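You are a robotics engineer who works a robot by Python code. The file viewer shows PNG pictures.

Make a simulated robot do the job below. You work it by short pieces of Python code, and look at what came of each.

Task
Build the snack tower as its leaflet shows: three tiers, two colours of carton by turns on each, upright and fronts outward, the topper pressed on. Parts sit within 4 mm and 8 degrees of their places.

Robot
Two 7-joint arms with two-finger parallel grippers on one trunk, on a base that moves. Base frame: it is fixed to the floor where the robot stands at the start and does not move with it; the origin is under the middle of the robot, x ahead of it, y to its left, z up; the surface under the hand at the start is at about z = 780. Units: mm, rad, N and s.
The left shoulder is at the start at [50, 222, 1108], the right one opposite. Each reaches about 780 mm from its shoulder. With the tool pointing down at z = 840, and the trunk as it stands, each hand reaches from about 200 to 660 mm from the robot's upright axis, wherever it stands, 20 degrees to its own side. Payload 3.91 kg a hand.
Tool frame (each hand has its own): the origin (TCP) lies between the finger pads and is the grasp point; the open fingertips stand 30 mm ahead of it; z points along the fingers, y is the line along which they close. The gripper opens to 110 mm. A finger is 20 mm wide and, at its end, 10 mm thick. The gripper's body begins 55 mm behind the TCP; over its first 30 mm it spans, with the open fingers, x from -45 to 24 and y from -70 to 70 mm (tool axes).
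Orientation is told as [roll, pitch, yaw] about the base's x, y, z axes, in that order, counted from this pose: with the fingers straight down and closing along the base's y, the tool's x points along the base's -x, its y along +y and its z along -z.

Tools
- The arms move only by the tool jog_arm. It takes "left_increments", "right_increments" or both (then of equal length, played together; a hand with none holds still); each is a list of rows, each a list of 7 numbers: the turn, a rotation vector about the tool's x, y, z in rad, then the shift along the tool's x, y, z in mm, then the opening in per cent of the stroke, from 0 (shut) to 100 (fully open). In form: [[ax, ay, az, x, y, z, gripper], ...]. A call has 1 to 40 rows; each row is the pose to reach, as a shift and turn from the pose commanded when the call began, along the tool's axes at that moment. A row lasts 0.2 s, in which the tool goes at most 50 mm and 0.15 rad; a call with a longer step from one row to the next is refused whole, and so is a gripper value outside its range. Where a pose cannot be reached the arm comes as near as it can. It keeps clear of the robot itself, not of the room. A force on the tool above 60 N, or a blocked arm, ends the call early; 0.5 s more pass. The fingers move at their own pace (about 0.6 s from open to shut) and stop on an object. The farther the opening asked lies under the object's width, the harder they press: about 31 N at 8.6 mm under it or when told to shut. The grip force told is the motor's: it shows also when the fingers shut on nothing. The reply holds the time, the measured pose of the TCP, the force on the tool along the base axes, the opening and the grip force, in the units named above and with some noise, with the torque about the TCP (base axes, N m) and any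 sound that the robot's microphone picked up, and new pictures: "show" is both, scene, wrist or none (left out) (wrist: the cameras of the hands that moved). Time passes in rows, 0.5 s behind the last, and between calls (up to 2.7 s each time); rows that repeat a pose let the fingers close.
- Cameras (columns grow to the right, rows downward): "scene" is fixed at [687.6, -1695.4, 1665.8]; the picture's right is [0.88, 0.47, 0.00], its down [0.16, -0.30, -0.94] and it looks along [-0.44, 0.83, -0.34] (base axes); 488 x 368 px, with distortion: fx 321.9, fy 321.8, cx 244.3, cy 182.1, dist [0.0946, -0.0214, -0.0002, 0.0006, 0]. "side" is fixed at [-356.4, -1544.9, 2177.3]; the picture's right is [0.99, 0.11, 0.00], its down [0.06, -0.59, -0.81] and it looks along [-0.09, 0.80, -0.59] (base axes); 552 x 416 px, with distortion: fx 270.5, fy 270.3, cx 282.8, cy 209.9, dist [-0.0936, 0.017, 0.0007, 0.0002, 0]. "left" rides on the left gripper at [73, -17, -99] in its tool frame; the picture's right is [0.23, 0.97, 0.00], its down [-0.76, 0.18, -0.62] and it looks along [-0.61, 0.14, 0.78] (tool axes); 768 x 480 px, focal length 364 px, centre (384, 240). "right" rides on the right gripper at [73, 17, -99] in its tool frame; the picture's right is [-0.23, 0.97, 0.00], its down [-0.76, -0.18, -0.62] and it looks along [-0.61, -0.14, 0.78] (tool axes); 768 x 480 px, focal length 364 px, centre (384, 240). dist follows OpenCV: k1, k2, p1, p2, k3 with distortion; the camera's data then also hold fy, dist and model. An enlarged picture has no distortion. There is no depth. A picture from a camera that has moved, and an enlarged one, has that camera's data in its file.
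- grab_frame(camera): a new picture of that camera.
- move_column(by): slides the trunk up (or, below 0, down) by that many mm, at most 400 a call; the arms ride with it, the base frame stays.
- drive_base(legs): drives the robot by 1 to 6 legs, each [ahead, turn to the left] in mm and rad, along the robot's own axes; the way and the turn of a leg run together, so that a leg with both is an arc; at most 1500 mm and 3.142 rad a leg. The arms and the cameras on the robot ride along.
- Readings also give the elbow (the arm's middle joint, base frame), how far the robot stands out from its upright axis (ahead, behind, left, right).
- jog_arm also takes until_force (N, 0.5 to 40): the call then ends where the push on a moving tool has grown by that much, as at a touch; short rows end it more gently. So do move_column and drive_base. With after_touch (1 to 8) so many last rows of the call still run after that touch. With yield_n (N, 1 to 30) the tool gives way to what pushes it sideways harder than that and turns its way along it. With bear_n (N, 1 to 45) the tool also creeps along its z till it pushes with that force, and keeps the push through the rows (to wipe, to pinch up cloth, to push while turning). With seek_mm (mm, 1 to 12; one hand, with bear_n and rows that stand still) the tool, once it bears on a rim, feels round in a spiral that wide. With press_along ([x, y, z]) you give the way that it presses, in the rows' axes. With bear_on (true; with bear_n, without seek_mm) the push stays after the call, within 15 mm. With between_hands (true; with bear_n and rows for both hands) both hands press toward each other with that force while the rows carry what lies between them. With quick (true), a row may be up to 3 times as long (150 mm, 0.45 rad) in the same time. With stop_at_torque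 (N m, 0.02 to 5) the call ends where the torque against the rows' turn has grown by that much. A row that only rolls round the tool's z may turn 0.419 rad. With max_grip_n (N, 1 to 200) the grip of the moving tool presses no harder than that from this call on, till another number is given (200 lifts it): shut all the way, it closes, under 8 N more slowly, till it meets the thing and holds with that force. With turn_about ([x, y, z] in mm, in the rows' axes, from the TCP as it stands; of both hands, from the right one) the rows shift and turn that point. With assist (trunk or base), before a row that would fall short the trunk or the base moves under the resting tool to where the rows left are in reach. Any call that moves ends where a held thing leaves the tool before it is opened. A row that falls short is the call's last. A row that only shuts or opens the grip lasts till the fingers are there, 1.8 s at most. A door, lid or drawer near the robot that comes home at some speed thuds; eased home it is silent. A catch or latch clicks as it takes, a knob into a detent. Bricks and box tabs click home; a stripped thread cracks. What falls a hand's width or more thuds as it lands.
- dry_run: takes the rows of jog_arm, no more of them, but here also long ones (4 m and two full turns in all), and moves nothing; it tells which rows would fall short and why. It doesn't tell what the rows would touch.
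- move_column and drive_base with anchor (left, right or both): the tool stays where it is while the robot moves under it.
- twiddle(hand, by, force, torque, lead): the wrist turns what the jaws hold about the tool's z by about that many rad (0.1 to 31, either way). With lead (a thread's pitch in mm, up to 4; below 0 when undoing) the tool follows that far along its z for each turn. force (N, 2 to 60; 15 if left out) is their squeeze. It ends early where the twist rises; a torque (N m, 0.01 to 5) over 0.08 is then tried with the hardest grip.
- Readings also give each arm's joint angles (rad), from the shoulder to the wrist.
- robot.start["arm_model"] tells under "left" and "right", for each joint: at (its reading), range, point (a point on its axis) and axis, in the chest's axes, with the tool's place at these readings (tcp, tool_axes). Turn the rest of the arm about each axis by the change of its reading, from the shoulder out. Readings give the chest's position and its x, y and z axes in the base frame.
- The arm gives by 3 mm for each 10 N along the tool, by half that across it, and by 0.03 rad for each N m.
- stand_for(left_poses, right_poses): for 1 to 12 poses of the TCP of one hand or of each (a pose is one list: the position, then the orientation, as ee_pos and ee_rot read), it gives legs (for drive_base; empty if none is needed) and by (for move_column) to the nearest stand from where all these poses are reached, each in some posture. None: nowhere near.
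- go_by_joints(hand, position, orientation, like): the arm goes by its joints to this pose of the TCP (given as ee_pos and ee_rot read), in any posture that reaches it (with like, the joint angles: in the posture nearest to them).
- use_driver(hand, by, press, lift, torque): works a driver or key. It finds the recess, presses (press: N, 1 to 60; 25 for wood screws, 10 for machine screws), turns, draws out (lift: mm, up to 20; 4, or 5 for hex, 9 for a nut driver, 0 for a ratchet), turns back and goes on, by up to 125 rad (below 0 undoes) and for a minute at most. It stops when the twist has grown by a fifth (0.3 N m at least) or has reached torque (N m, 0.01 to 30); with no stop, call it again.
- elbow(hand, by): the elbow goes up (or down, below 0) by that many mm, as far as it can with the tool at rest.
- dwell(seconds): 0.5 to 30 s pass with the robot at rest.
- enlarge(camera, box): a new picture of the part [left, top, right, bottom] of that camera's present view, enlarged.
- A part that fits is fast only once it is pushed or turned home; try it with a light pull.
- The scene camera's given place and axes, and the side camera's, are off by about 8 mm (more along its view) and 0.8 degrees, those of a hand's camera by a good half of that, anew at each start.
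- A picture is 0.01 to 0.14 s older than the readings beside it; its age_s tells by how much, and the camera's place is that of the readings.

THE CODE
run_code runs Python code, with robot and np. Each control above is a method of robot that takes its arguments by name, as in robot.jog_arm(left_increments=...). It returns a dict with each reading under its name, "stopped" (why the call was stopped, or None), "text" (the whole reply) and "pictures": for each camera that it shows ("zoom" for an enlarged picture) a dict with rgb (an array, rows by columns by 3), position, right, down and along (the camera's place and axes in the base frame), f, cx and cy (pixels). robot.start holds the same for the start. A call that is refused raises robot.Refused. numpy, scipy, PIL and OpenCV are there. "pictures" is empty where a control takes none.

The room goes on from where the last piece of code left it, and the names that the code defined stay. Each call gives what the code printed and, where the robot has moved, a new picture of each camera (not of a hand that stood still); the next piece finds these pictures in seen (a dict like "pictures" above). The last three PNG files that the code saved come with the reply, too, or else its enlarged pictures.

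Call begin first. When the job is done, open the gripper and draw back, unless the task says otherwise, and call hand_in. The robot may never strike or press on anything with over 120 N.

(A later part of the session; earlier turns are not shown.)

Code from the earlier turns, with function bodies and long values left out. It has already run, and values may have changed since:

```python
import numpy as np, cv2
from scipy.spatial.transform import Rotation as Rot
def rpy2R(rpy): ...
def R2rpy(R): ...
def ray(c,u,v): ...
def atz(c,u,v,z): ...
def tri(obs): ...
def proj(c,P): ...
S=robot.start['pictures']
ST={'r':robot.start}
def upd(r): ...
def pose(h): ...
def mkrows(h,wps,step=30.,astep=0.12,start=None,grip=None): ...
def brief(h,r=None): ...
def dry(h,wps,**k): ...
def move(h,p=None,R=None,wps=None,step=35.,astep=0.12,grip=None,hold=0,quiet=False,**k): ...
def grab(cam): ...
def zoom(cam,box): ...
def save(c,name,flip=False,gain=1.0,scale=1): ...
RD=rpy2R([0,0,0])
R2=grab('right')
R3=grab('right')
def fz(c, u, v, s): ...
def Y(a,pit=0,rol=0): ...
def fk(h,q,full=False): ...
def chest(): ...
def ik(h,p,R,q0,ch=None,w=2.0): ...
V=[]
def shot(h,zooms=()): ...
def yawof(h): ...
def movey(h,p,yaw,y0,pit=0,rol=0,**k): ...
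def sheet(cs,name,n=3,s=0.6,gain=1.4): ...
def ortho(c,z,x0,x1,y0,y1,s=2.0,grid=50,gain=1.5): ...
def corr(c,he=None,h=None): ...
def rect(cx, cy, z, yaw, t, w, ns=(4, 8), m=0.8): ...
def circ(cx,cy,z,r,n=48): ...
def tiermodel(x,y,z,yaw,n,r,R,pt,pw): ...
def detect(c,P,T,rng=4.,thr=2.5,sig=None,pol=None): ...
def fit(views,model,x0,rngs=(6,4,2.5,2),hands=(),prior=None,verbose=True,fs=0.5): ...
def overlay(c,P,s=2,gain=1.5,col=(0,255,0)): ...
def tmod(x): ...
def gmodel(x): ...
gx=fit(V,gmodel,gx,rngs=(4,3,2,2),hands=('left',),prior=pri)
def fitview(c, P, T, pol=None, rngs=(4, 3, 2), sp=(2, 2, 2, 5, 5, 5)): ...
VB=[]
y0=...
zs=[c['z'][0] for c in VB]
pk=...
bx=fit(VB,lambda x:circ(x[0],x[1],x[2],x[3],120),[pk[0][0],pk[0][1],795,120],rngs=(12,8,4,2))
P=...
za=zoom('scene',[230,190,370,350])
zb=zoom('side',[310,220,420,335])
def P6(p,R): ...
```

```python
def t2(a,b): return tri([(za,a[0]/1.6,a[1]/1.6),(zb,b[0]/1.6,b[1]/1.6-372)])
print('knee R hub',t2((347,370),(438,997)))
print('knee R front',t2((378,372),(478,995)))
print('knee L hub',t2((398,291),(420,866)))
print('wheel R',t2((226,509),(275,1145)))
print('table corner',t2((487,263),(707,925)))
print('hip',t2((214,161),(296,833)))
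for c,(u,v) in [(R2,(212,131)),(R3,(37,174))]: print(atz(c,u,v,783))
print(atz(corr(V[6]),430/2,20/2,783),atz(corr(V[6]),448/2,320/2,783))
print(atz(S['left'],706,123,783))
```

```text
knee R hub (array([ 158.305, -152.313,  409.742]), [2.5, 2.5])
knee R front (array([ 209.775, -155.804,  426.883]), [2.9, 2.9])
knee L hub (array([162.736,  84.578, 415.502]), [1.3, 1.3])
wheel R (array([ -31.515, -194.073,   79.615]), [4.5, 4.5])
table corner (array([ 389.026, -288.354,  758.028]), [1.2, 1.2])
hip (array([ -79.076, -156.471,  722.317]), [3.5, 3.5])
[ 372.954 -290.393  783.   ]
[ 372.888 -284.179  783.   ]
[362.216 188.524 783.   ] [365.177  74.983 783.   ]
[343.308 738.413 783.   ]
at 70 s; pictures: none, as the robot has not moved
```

```python
qn=np.array([1.5,0.6,-1.4,1.5,1.56,-1.6,0.8])
def tilt(yaw,pit): return Y(yaw,pit)
keys={'far':((624,433,880),Y(0)),'p45':((599,492,880),Y(-2.3)),'near':((456,433,880),Y(0)),'A5':((411,-48,860),Y(0)),'A5hi':((411,-48,950),Y(0)),'A1':((401,232,860),Y(0)),'A3':((406,92,950),Y(0)),'LR':((432,-166,860),Y(0.4)),'LB':((501,-104,860),Y(0)),'LY':((567,-61,860),Y(-0.2)),'top':((500,-180,860),Y(0)),'T1':((673,176,850),Y(0,-0.35)),'T2':((739,-29,850),Y(-0.4,-0.5)),'T3':((733,-210,850),Y(-0.6,-0.6)),'hi':((540,433,1150),Y(0)),'t3far':((580,433,1110),Y(0))}
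for bxx,hd,cz in [(90,0,1170),(90,-0.2,1170),(100,-0.35,1170)]:
    ch=(np.array([bxx,0,cz]),Rot.from_euler('z',hd).as_matrix());print(bxx,hd,cz)
    for k,(p,R) in keys.items():
        q0=qn.copy()
        if k=='p45':q0[6]=-1.8
        q,e=ik('left',p,R,q0,ch);print('  ',k,q,round(e,1))
```

```text
90 0 1170
   far [ 1.319  0.877 -1.474  0.967  1.494 -1.399  0.089] 0.0
   p45 [ 1.3    0.976 -1.46   0.928  1.518 -1.389 -2.351] 0.0
   near [ 1.277  1.453 -1.585  1.813  1.461 -1.283  0.375] 0.0
   A5 [ 1.2    0.128 -1.615  1.774  1.192 -1.558  1.657] 0.0
   A5hi [ 1.411  0.125 -1.526  1.853  1.425 -1.639  1.72 ] 0.0
   A1 [ 1.177  1.131 -1.613  2.255  1.184 -1.374  1.167] 0.0
   A3 [ 1.386  0.624 -1.497  2.215  1.43  -1.633  1.582] 0.0
   LR [ 1.218 -0.281 -1.612  1.238  1.232 -1.516  1.935] 0.0
   LB [ 1.278 -0.104 -1.608  1.233  1.297 -1.47   1.356] 0.0
   LY [ 1.312 -0.05  -1.596  1.056  1.35  -1.434  0.924] 0.0
   top [ 1.25  -0.381 -1.573  0.873  1.265 -1.463  1.27 ] 4.8
   T1 [ 1.271  0.543 -1.561  1.298  1.09  -1.123  0.864] 0.0
   T2 [ 1.288 -0.15  -1.595  0.471  1.271 -0.849  0.316] 0.1
   T3 [ 1.239 -0.381 -1.573  0.425  1.127 -0.689  0.341] 62.5
   hi [ 1.915  1.111 -1.487  1.346  1.638 -1.987  0.256] 0.0
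   t3far [ 1.732  1.017 -1.365  1.208  1.528 -1.922  0.192] 0.0
90 -0.2 1170
   far [ 1.265  1.249 -1.496  1.207  1.557 -1.335  0.156] 0.0
   p45 [ 1.25   1.344 -1.513  1.149  1.611 -1.309 -2.302] 0.0
   near [ 1.3    1.788 -1.695  1.925  1.487 -1.186  0.35 ] 0.0
   A5 [ 1.164  0.349 -1.577  1.945  1.162 -1.575  1.797] 0.0
   A5hi [ 1.391  0.347 -1.503  2.027  1.422 -1.65   1.868] 0.0
   A1 [ 1.157  1.434 -1.685  2.399  1.133 -1.269  1.236] 0.0
   A3 [ 1.36   0.879 -1.479  2.388  1.427 -1.62   1.7  ] 0.0
   LR [ 1.201 -0.039 -1.561  1.451  1.201 -1.551  2.091] 0.0
   LB [ 1.261  0.168 -1.573  1.471  1.272 -1.489  1.516] 0.0
   LY [ 1.298  0.261 -1.57   1.342  1.329 -1.444  1.096] 0.0
   top [ 1.283 -0.104 -1.59   1.139  1.305 -1.463  1.46 ] 0.0
   T1 [ 1.22   0.873 -1.531  1.538  1.051 -1.127  0.988] 0.0
   T2 [ 1.282  0.288 -1.586  0.982  1.087 -0.917  0.651] 0.0
   T3 [ 1.265 -0.371 -1.599  0.141  1.327 -0.687  0.2  ] 17.4
   hi [ 2.636  1.405 -2.219  1.505  1.701 -1.987  0.273] 0.2
   t3far [ 1.699  1.362 -1.284  1.397  1.524 -1.981  0.229] 0.0
100 -0.35 1170
   far [ 1.274  1.539 -1.603  1.373  1.628 -1.246  0.175] 0.0
   p45 [ 1.289  1.626 -1.662  1.295  1.693 -1.218 -2.304] 0.0
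   near [ 1.324  2.065 -1.792  2.001  1.492 -1.123  0.291] 0.0
   A5 [ 1.118  0.509 -1.553  2.096  1.127 -1.592  1.928] 0.0
   A5hi [ 1.37   0.507 -1.488  2.182  1.418 -1.658  2.011] 0.0
   A1 [ 1.164  1.681 -1.812  2.493  1.064 -1.162  1.262] 5.7
   A3 [ 1.334  1.056 -1.471  2.493  1.436 -1.605  1.78 ] 12.2
   LR [ 1.167  0.137 -1.523  1.629  1.171 -1.584  2.229] 0.0
   LB [ 1.231  0.372 -1.547  1.669  1.246 -1.504  1.655] 0.0
   LY [ 1.272  0.496 -1.551  1.567  1.307 -1.448  1.236] 0.0
   top [ 1.264  0.114 -1.563  1.372  1.277 -1.486  1.62 ] 0.0
   T1 [ 1.179  1.138 -1.542  1.731  1.026 -1.097  1.097] 0.0
   T2 [ 1.244  0.574 -1.552  1.277  0.979 -0.971  0.829] 0.0
   T3 [ 1.284  0.015 -1.633  0.675  1.094 -0.782  0.617] 0.1
   hi [ 0.978  1.825 -0.564  1.619  1.747 -1.987  0.254] 0.1
   t3far [ 1.367  1.657 -0.951  1.532  1.573 -1.987  0.231] 0.1
at 70 s; pictures: none, as the robot has not moved
```

```python
move('left',(380,400,980),RD)
r=upd(robot.move_column(by=80));print(r['text'])
za=zoom('scene',[230,190,370,350]);zb=zoom('side',[310,220,420,335])
def two(za,zb): save(np.vstack([np.pad(za['rgb'],((0,0),(0,64),(0,0))),zb['rgb']]),'a',gain=1.8,scale=1.6)
two(za,zb)
```

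```text
left pos [380.9, 400.5, 976.6] rot [0.004, -0.002, 0.002] F [-0.3, 0.6, -0.2] gap 109.9 gf 0.1 stop None
clock: 72.2
left_ee_pos: [381.4, 401.2, 1055.3]
left_ee_rot: [0.002, 0.001, 0.001]
left_contact_force: [0.1, 0.3, 0.1]
left_moment: [0.02, -0.01, -0.02]
left_finger_gap: 109.9
left_grasp_force: 0.1
left_joint angles: [1.747, 1.4, -1.548, 1.864, 1.656, -1.752, 0.473]
left_elbow: [119.2, 511.5, 1194.1]
right_ee_pos: [327.3, -329.9, 1156.0]
right_ee_rot: [0.004, 0.002, 0.001]
right_contact_force: [-0.3, -0.4, 0.2]
right_moment: [0.01, -0.04, -0.03]
right_finger_gap: 109.8
right_grasp_force: 0.0
right_joint angles: [1.993, 1.316, -1.438, 2.037, -1.206, 1.997, -2.332]
right_elbow: [134.7, -504.9, 1221.2]
trunk travel left (down, up): [-423.0, 60.0]
robot x, y, heading: [-1.3, -0.4, 0.003]
stands out: [426.0, 293.0, 572.0, 569.0]
chest position: [0.3, 0.4, 1180.0]
chest axes: [[1.0, 0.0, -0.0001], [0.0, 1.0, 0.0], [0.0001, 0.0, 1.0]]
at 72 s; pictures: scene, right, left, side, a.png
```

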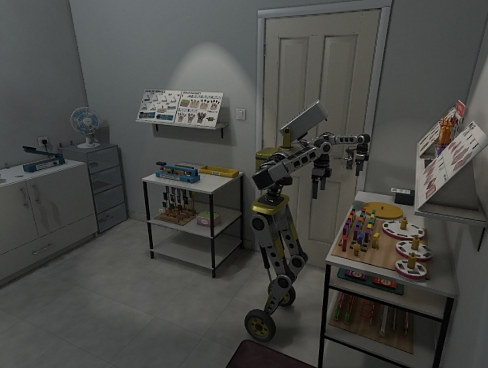

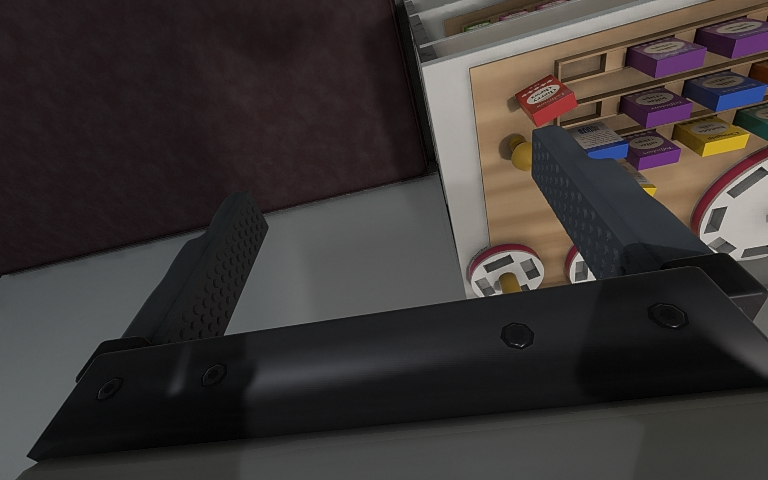

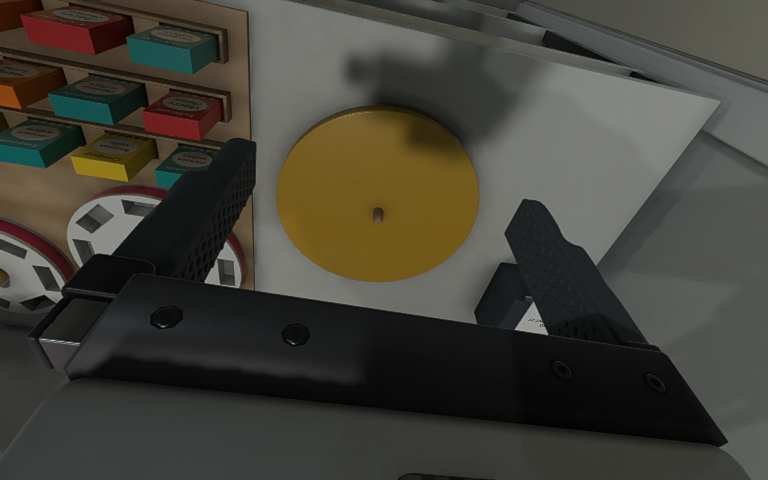

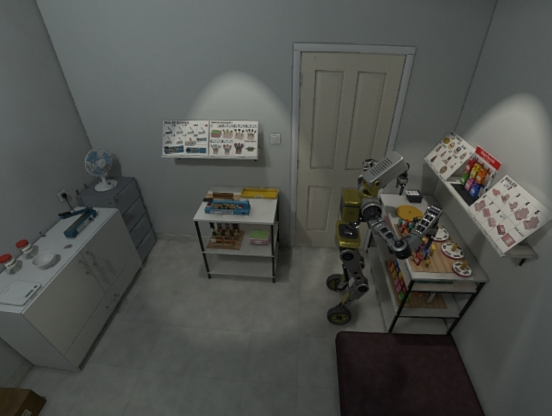

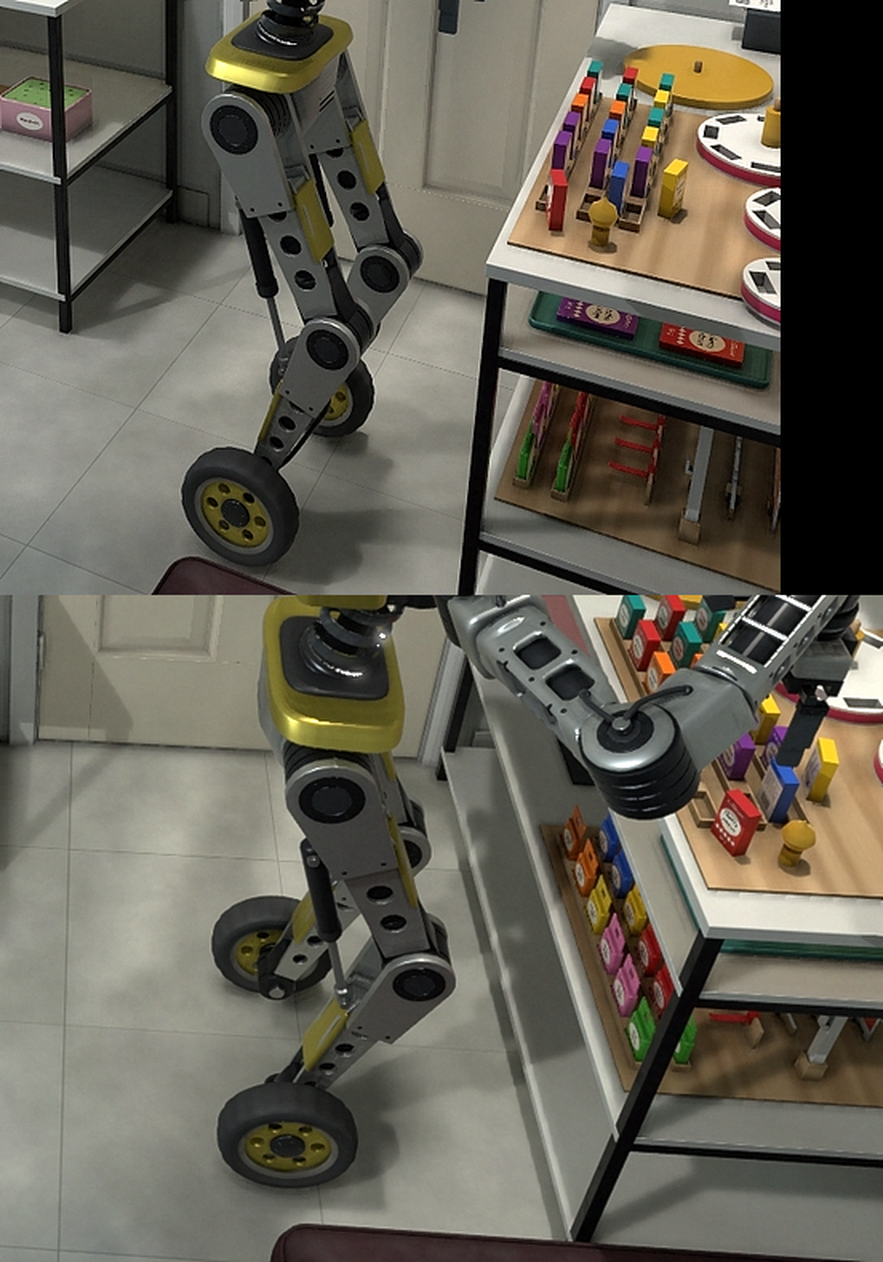

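```python
r=upd(robot.drive_base(legs=[[95,0],[0,-0.2]]));print(r['text'])
move('left',(480,130,980),RD)
move('left',(480,130,980),RD)
c=shot('left');P,T,pol=gmodel(gx);print(fitview(c,P,T,pol,rngs=(12,8,5,3,2),sp=(10,10,3,5,5,20)))
save(overlay(c,P)[:700],'a')
```

```text
clock: 76.5
left_ee_pos: [449.0, 401.6, 1056.6]
left_ee_rot: [0.002, 0.0, 0.002]
left_contact_force: [-0.3, -0.2, -0.2]
left_moment: [0.02, -0.02, -0.01]
left_finger_gap: 109.9
left_grasp_force: 0.0
left_joint angles: [1.749, 1.4, -1.546, 1.864, 1.656, -1.754, 0.473]
left_elbow: [189.8, 511.5, 1191.8]
right_ee_pos: [397.1, -329.9, 1157.2]
right_ee_rot: [0.004, 0.0, 0.001]
right_contact_force: [0.1, 0.1, 0.7]
right_moment: [0.0, 0.03, 0.01]
right_finger_gap: 109.8
right_grasp_force: 0.1
right_joint angles: [1.995, 1.314, -1.436, 2.035, -1.204, 1.998, -2.332]
right_elbow: [206.3, -504.7, 1218.6]
trunk travel left (down, up): [-422.0, 61.0]
robot x, y, heading: [67.3, 1.3, -0.001]
stands out: [426.0, 293.0, 572.0, 569.0]
chest position: [69.7, 0.8, 1179.8]
chest axes: [[1.0, 0.0, 0.0], [0.0, 1.0, 0.0], [0.0, 0.0, 1.0]]
stops so far: 1
stopped in leg 1: the robot was blocked (the scanner: something stands in the base's way); the commanded pose is now the measured one
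left pos [480.4, 129.1, 979.1] rot [0.003, -0.001, 0.002] F [-0.2, 0.6, -0.8] gap 109.9 gf 0.1 stop None
left pos [478.3, 128.7, 981.0] rot [0.001, -0.001, 0.0] F [0.4, -0.8, 0.3] gap 109.9 gf 0.1 stop None
(array([-0.835, -0.932, -0.173,  1.434,  2.041,  0.447]), np.float64(0.1595495131154379))
at 80 s; pictures: scene, right, left, side, a.png
```

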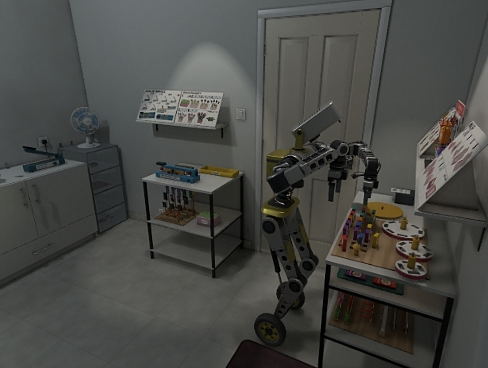

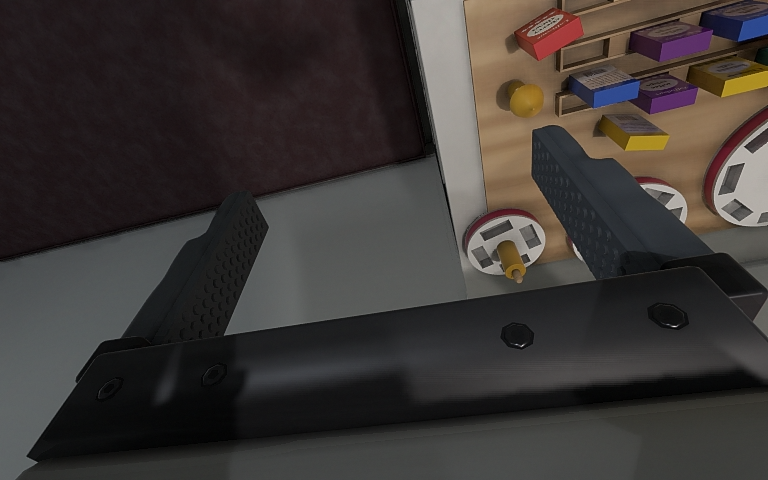

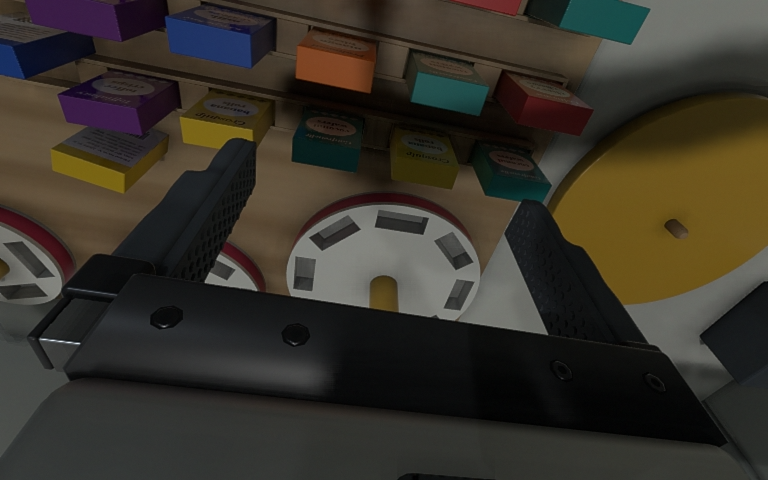

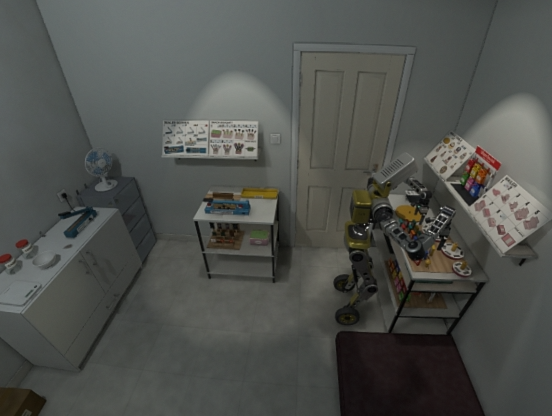

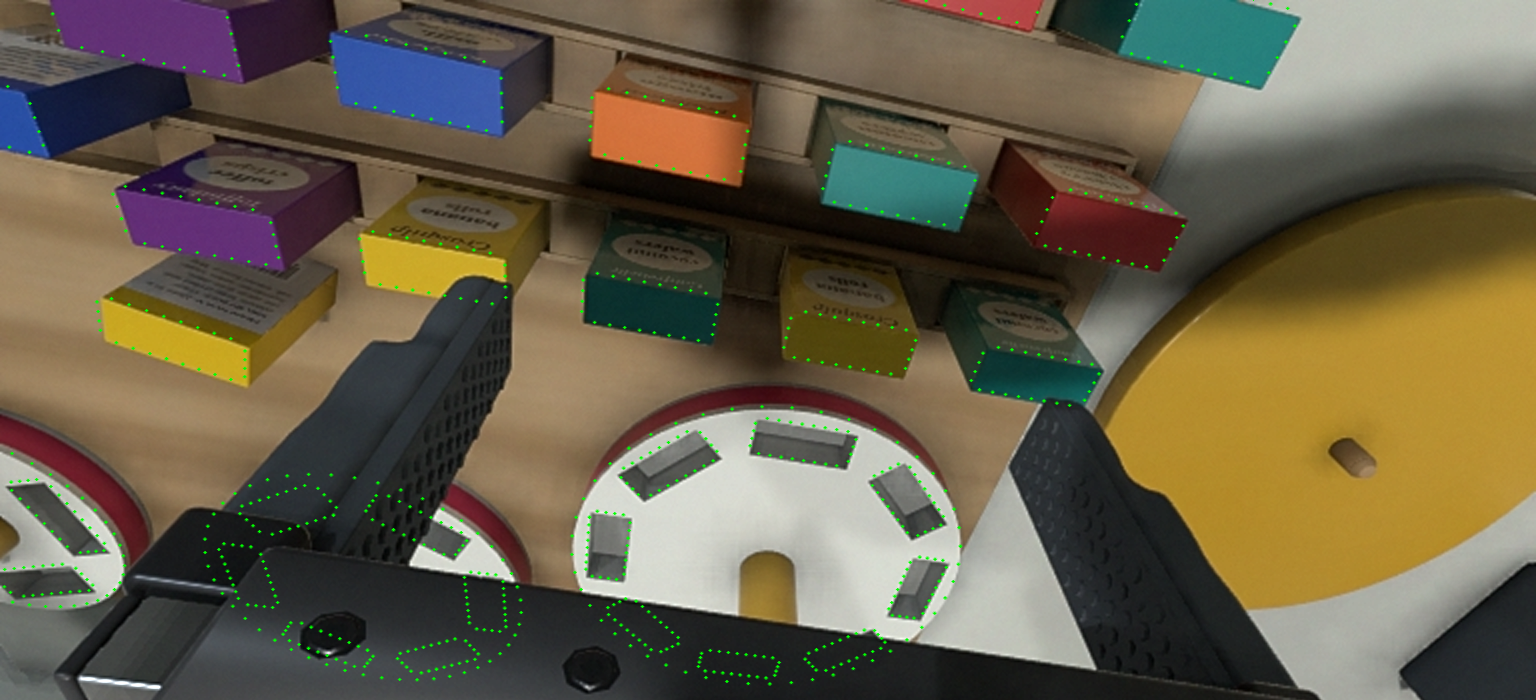

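```python
move('left',(450,330,1020),RD)
r=upd(robot.drive_base(legs=[[0,-0.2]]));print(r['stopped'],r['robot x, y, heading'],r['chest position'])
move('left',(480,330,950),RD)
for i in range(2):
    r=upd(robot.dwell(seconds=0.5));brief('left');print(r['chest position'])
for d in [(0,0,0),(1,0,0),(1,0,0),(-1,0,0),(-1,0,0),(0,1,0),(0,1,0),(0,-1,0),(0,-1,0),(0,0,10),(0,0,10),(0,0,-20)]:
    p0=pose('left')[0]
    r=upd(robot.jog_arm(left_increments=[[0,0,0,-d[0],d[1],d[2],100]]*2));print(d,pose('left')[0]-p0,r['left_ee_rot'],r['chest position'])
```

```text
left pos [452.4, 331.3, 1018.4] rot [-0.004, -0.001, -0.001] F [0.3, -0.4, 0.0] gap 109.9 gf 0.0 stop None
None [70.8, -1.2, -0.199] [70.6, 0.0, 1181.8]
left pos [479.8, 328.6, 948.5] rot [-0.005, 0.0, 0.001] F [0.3, -0.3, -0.7] gap 109.9 gf 0.0 stop None
left pos [479.6, 328.6, 948.8] rot [-0.005, 0.001, -0.001] F [-0.7, -0.2, -0.1] gap 109.9 gf 0.2 stop None
[70.6, -0.2, 1181.8]
left pos [479.7, 328.5, 948.9] rot [-0.005, 0.001, -0.001] F [-0.3, 0.4, -0.1] gap 109.9 gf 0.0 stop None
[70.6, -0.1, 1181.8]
(0, 0, 0) [ 0.   0.  -0.1] [-0.005, 0.001, -0.001] [70.6, -0.1, 1181.8]
(1, 0, 0) [0.8 1.9 0.5] [-0.005, 0.001, 0.001] [70.5, -0.1, 1181.8]
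(1, 0, 0) [-0.3 -1.   0.6] [-0.003, 0.001, -0.001] [70.5, -0.1, 1181.8]
(-1, 0, 0) [0.  0.  0.1] [-0.005, 0.001, -0.001] [70.5, -0.1, 1181.8]
(-1, 0, 0) [-2.4  1.2 -0.2] [-0.005, 0.0, -0.001] [70.5, -0.1, 1181.8]
(0, 1, 0) [ 2.  -0.1  1.5] [-0.003, 0.001, -0.001] [70.5, -0.1, 1181.8]
(0, 1, 0) [-1.5  0.5 -0.2] [-0.005, 0.0, -0.001] [70.5, -0.1, 1181.8]
(0, -1, 0) [ 0.4  0.1 -1.3] [-0.005, 0.001, -0.001] [70.6, -0.2, 1181.8]
(0, -1, 0) [-0.8 -0.6  2.3] [-0.003, 0.001, -0.001] [70.6, -0.2, 1181.8]
(0, 0, 10) [  1.2  -0.4 -12.2] [-0.005, 0.001, 0.001] [70.6, -0.1, 1181.8]
(0, 0, 10) [-0.8 -0.5 -9.1] [-0.003, 0.001, -0.001] [70.5, -0.2, 1181.8]
(0, 0, -20) [ 0.1  0.6 20.8] [-0.005, 0.0, -0.001] [70.6, -0.1, 1181.8]
at 91 s; pictures: scene, right, left, side
```

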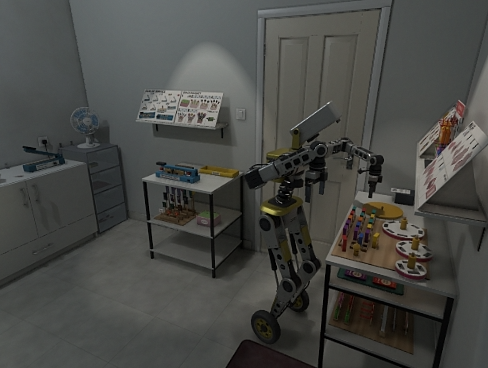

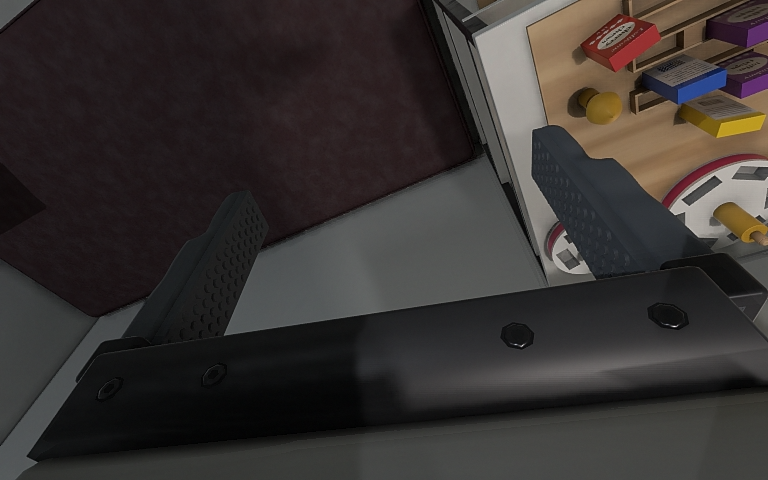

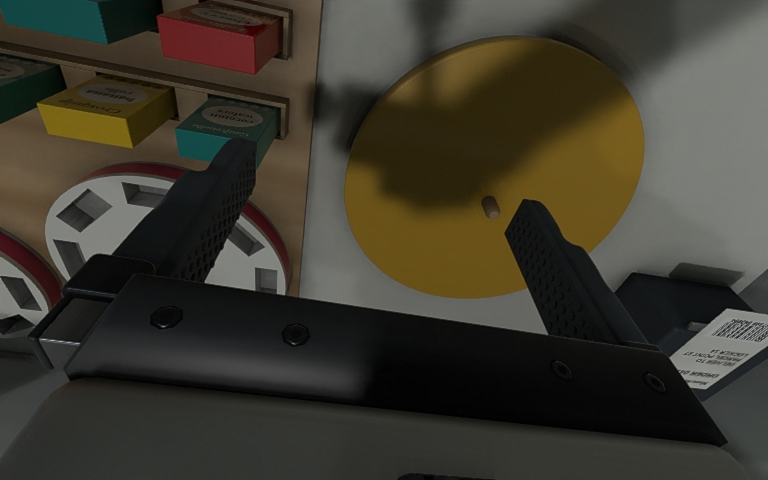

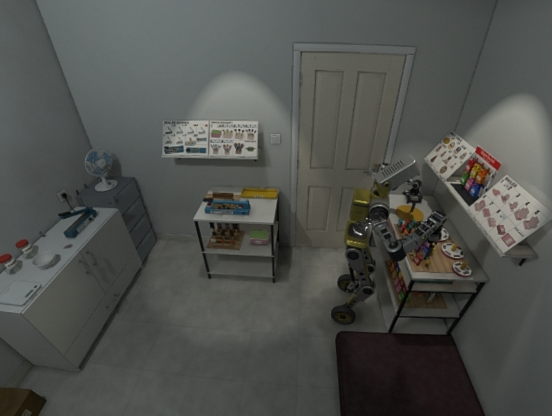

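```python
move('left',(520,150,980),RD)
P,T,pol=gmodel(gx)
acc=np.zeros(3);out=[]
for d in [(0,0,0),(1,0,0),(1,0,0),(-1,0,0),(-1,0,0),(0,1,0),(0,1,0),(0,-1,0),(0,-1,0),(0,0,10),(0,0,10),(0,0,-20)]:
    r=upd(robot.jog_arm(left_increments=[[0,0,0,-d[0],d[1],d[2],100]]*2));acc+=np.array(d)*[1,1,-1]
    c=shot('left');z,m=fitview(c,P,T,pol,rngs=(6,4,2),sp=(4,4,4,10,10,10))
    rd=c['tool'][0];tv=Rot.from_matrix(Rot.from_rotvec(z[3:]*1e-3).as_matrix()@c['tool'][1]@RD.T).as_rotvec()*1e3
    print(acc,'read-cmd',rd-acc,'true-cmd',rd+z[:3]-acc,'true rot',tv,round(m,2),ST['r']['left_joint angles'])
```

```text
left pos [519.4, 145.8, 977.4] rot [0.001, 0.0, 0.004] F [0.1, 0.4, 0.3] gap 109.9 gf 0.1 stop None
[0. 0. 0.] read-cmd [519.3 146.3 977.2] true-cmd [519.542 147.614 978.334] true rot [-0.276  2.984  3.166] 0.16 [1.529, 0.974, -1.578, 1.939, 1.534, -1.541, 1.162]
[1. 0. 0.] read-cmd [519.4 146.9 976.3] true-cmd [518.876 148.579 976.095] true rot [-1.667  1.329  3.304] 0.15 [1.529, 0.974, -1.578, 1.936, 1.534, -1.541, 1.159]
[2. 0. 0.] read-cmd [521.4 148.8 976.9] true-cmd [521.04  149.491 977.928] true rot [-1.192  2.712  2.739] 0.16 [1.529, 0.974, -1.576, 1.929, 1.536, -1.543, 1.152]
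[1. 0. 0.] read-cmd [520.4 148.4 976.6] true-cmd [519.521 149.71  977.019] true rot [-2.236  4.528  3.285] 0.16 [1.529, 0.979, -1.576, 1.936, 1.536, -1.543, 1.155]
[0. 0. 0.] read-cmd [521.5 148.3 976.7] true-cmd [520.64  149.693 977.102] true rot [-2.277  4.407  3.251] 0.16 [1.529, 0.977, -1.576, 1.936, 1.536, -1.543, 1.155]
[0. 1. 0.] read-cmd [521.8 148.9 977.5] true-cmd [521.358 148.663 978.72 ] true rot [-0.886  4.871  1.054] 0.16 [1.529, 0.983, -1.574, 1.936, 1.536, -1.543, 1.15]
[0. 2. 0.] read-cmd [521.  149.3 978.6] true-cmd [520.898 150.571 978.981] true rot [-2.367  4.086  1.081] 0.15 [1.531, 0.988, -1.574, 1.939, 1.538, -1.546, 1.148]
[0. 1. 0.] read-cmd [519.5 150.8 975.6] true-cmd [518.433 151.154 976.228] true rot [-2.517  4.738  1.355] 0.15 [1.529, 0.983, -1.574, 1.939, 1.536, -1.545, 1.154]
[0. 0. 0.] read-cmd [521.6 148.8 977.3] true-cmd [521.812 149.086 977.248] true rot [-2.025  5.471  2.648] 0.15 [1.527, 0.979, -1.574, 1.937, 1.536, -1.545, 1.154]
[  0.   0. -10.] read-cmd [522.4 151.2 977.3] true-cmd [521.89  151.979 978.816] true rot [-2.321  5.605  0.553] 0.14 [1.508, 0.983, -1.583, 1.934, 1.517, -1.524, 1.15]
[  0.   0. -20.] read-cmd [522.4 149.7 976.5] true-cmd [521.398 150.209 976.928] true rot [-1.912  5.975  0.018] 0.15 [1.487, 0.972, -1.59, 1.923, 1.497, -1.504, 1.152]
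[0. 0. 0.] read-cmd [521.7 149.2 976.6] true-cmd [520.643 150.335 976.933] true rot [-1.503  3.853  1.953] 0.15 [1.55, 0.979, -1.587, 1.934, 1.55, -1.545, 1.152]
at 106 s; pictures: scene, left, side
```

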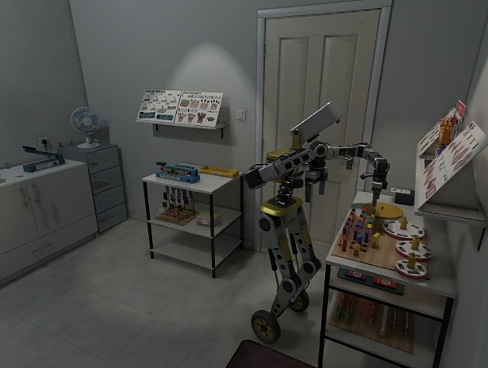

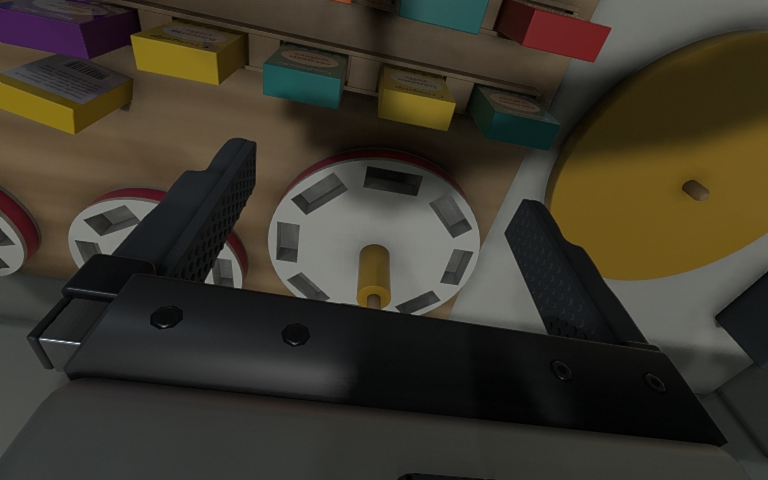

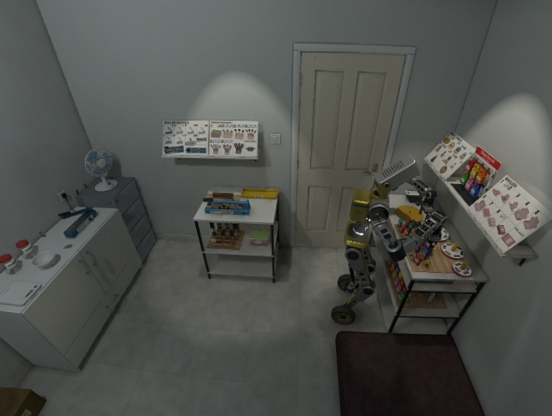

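```python
def err(h,p,R):
    p0,Ra=pose(h);return np.array(p,float)-p0,Rot.from_matrix(R@Ra.T).as_rotvec()
def settle(h,p,R,tol=0.8,atol=0.006,n=6,wz=0.5,quiet=False,**k):
    for i in range(n):
        e,a=err(h,p,R)
        if np.linalg.norm(e*[1,1,wz])<tol and np.linalg.norm(a)<atol: break
        g=1.0 if np.linalg.norm(e)>4 else 0.6
        p0,Ra=pose(h)
        r=move(h,p0+e*g,Rot.from_rotvec(a*g).as_matrix()@Ra,hold=1,quiet=True,**k)
        if r['stopped']: break
    if not quiet: print('settled',i,pose(h)[0],'err',err(h,p,R)[0],err(h,p,R)[1])
    return ST['r']
T1=np.array([673.3,176.3]);RT=Y(0,-0.35)
dry('left',[((*T1,945),RT),((*T1,852),RT),((*T1,902),RT),((660,330,902),RT),((540,433,902),RT),((540,433,860),RT)])
move('left',(*T1,935),RT,grip=55);settle('left',(*T1,935),RT)
c=shot('left');z,m=fitview(c,P,T,pol);print(z,m)
save(overlay(c,P)[:700],'a')
```

```text
every row is in reach
left pos [672.4, 176.1, 934.6] rot [0.004, -0.353, -0.001] F [0.3, 0.6, -0.5] gap 60.5 gf 0.1 stop None
settled 5 [673.1 175.9 934.5] err [0.2 0.4 0.5] [-0.    -0.004  0.006]
[-0.542  2.215 -1.905 -0.581 -5.832  0.798] 0.16211684544919777
at 111 s; pictures: scene, left, side, a.png
```

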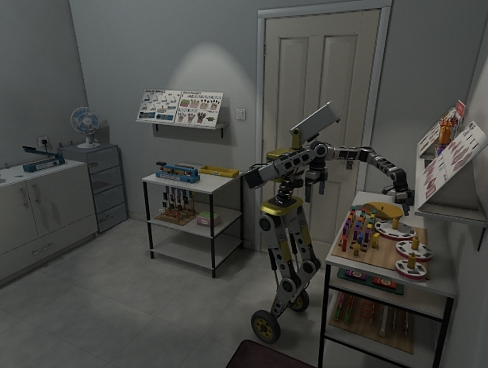

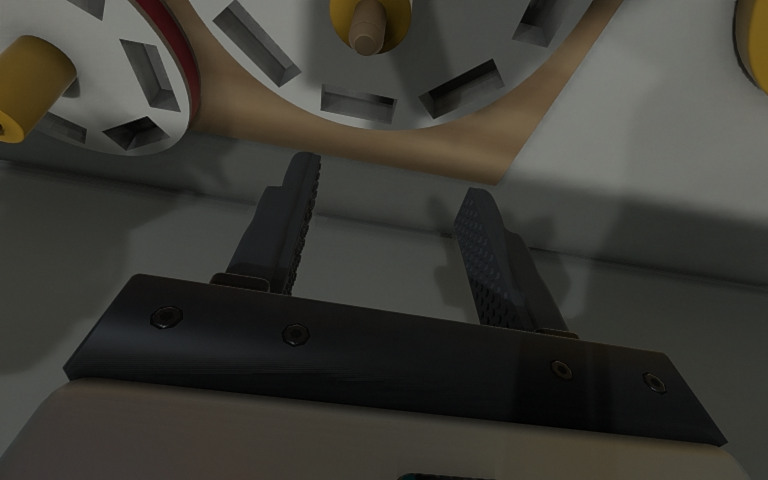

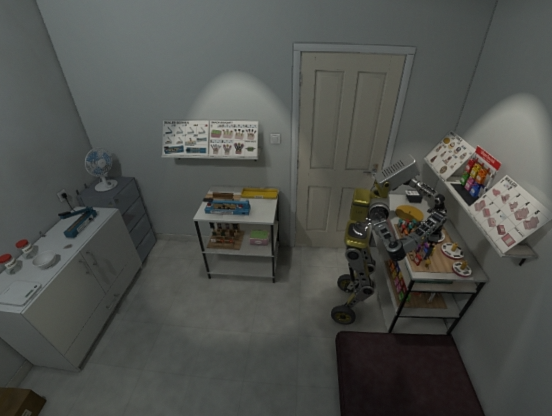

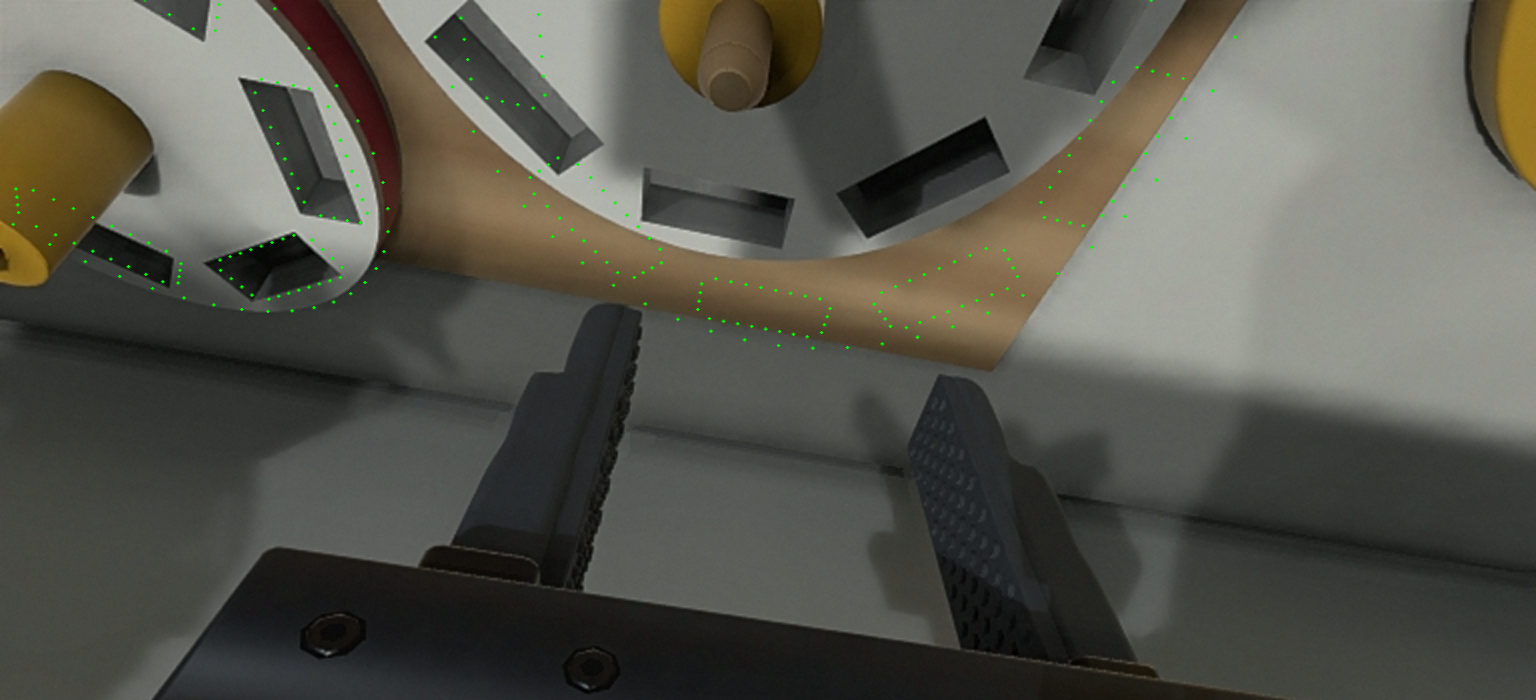

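```python
za=zoom('scene',[335,170,445,270]);zb=zoom('side',[385,180,480,280])
two(za,zb)
cc=corr(c)
print([atz(cc,u/2,v/2,812) for u,v in [(643,168),(795,198),(783,249),(641,220)]], atz(cc,730/2,90/2,887))
print(gx[60:].reshape(3,5),c['position'],c['along'],c['age_s'])
```

```text
[array([710.864, 131.769, 812.   ]), array([708.361, 178.849, 812.   ]), array([728.668, 180.023, 812.   ]), array([730.342, 132.654, 812.   ])] [635.586 152.736 887.   ]
[[ 673.346  176.287    0.041   84.113  102.242]
 [ 739.125  -29.297    1.632   61.116   80.196]
 [ 732.862 -210.495    0.352   40.281   61.017]] [ 570.7  159.2 1002.5] [ 0.837  0.136 -0.53 ] 0.048
at 111 s; pictures: a.png
```

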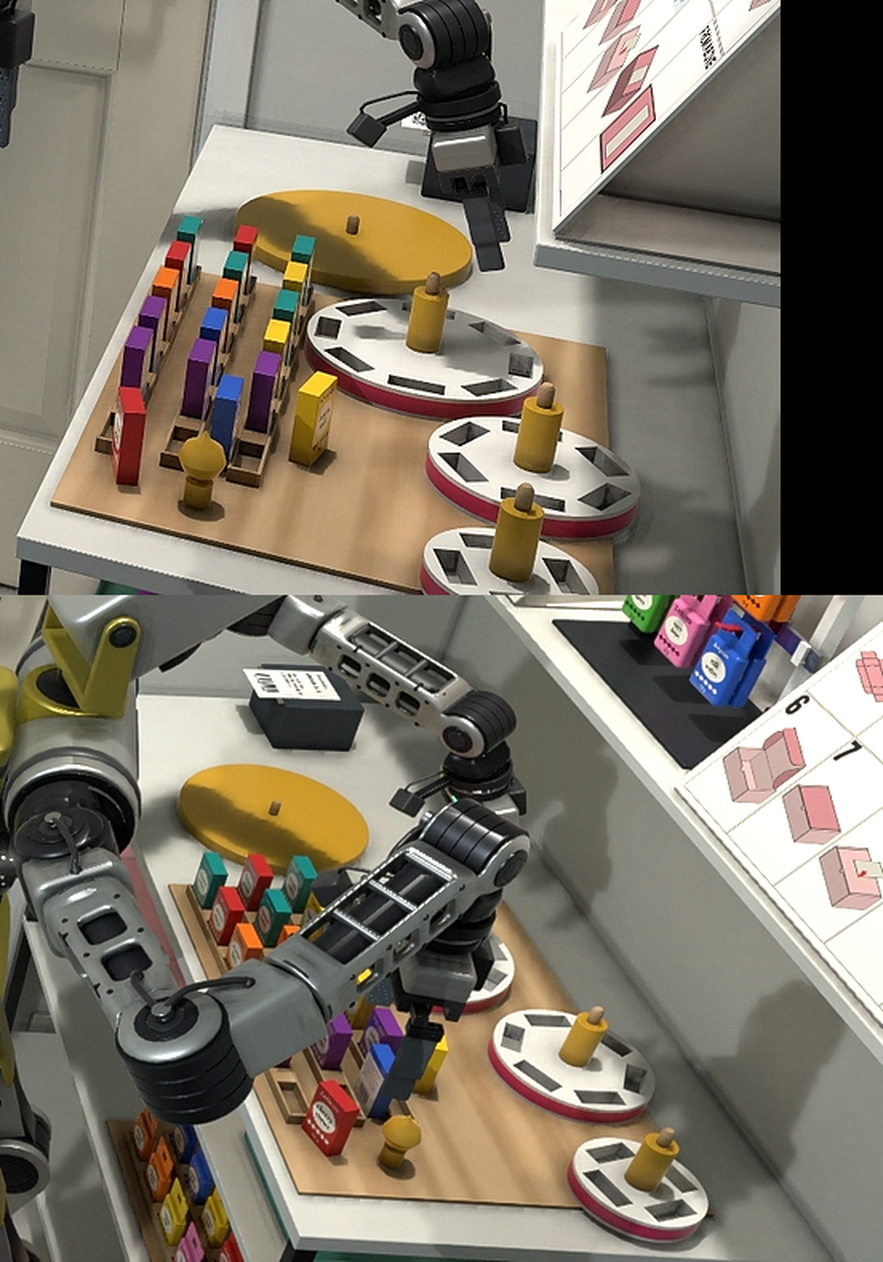

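```python
move('left',(520,140,985),RD,grip=100)
c1=shot('left')
gx[60:62]=635.6,153
def tiermod(n,r,R=None):
    def m(x):
        P,T=tiermodel(x[0],x[1],x[2],x[3],n,r,None,20.1,47.1);return P,T,np.ones(len(P))
    return m
x=fit([c1],tiermod(8,84.1),[635.6,153,812,0.04],rngs=(10,6,3,2),prior=np.array([10,10,1,.2]));print(x)
gx[60:63]=x[0],x[1],x[3]
P,T,pol=gmodel(gx);print(fitview(c1,P,T,pol))
move('left',(440,30,990),RD)
c2=shot('left');print(fitview(c2,P,T,pol))
Pb=circ(540.1,432.6,798.2,119.9,120)[0]
save(np.vstack([overlay(c,np.vstack([P,Pb]))[:620] for c in (c1,c2)]),'a')
```

```text
left pos [518.1, 142.0, 983.8] rot [0.002, -0.002, 0.0] F [-0.2, -0.4, -0.1] gap 109.8 gf 0.0 stop None
n,med res [(190, 0.1)]
[637.242 155.585 812.154   0.036]
(array([-0.303, -0.263, -0.184,  4.372,  0.003, -3.918]), np.float64(0.360758478852562))
left pos [440.9, 26.9, 992.8] rot [0.002, -0.002, 0.002] F [-0.2, -0.1, 0.0] gap 109.8 gf 0.1 stop None
(array([-0.442, -0.625,  1.277, -4.416, -5.682, -3.327]), np.float64(0.3505213668294135))
at 114 s; pictures: scene, left, side, a.png
```

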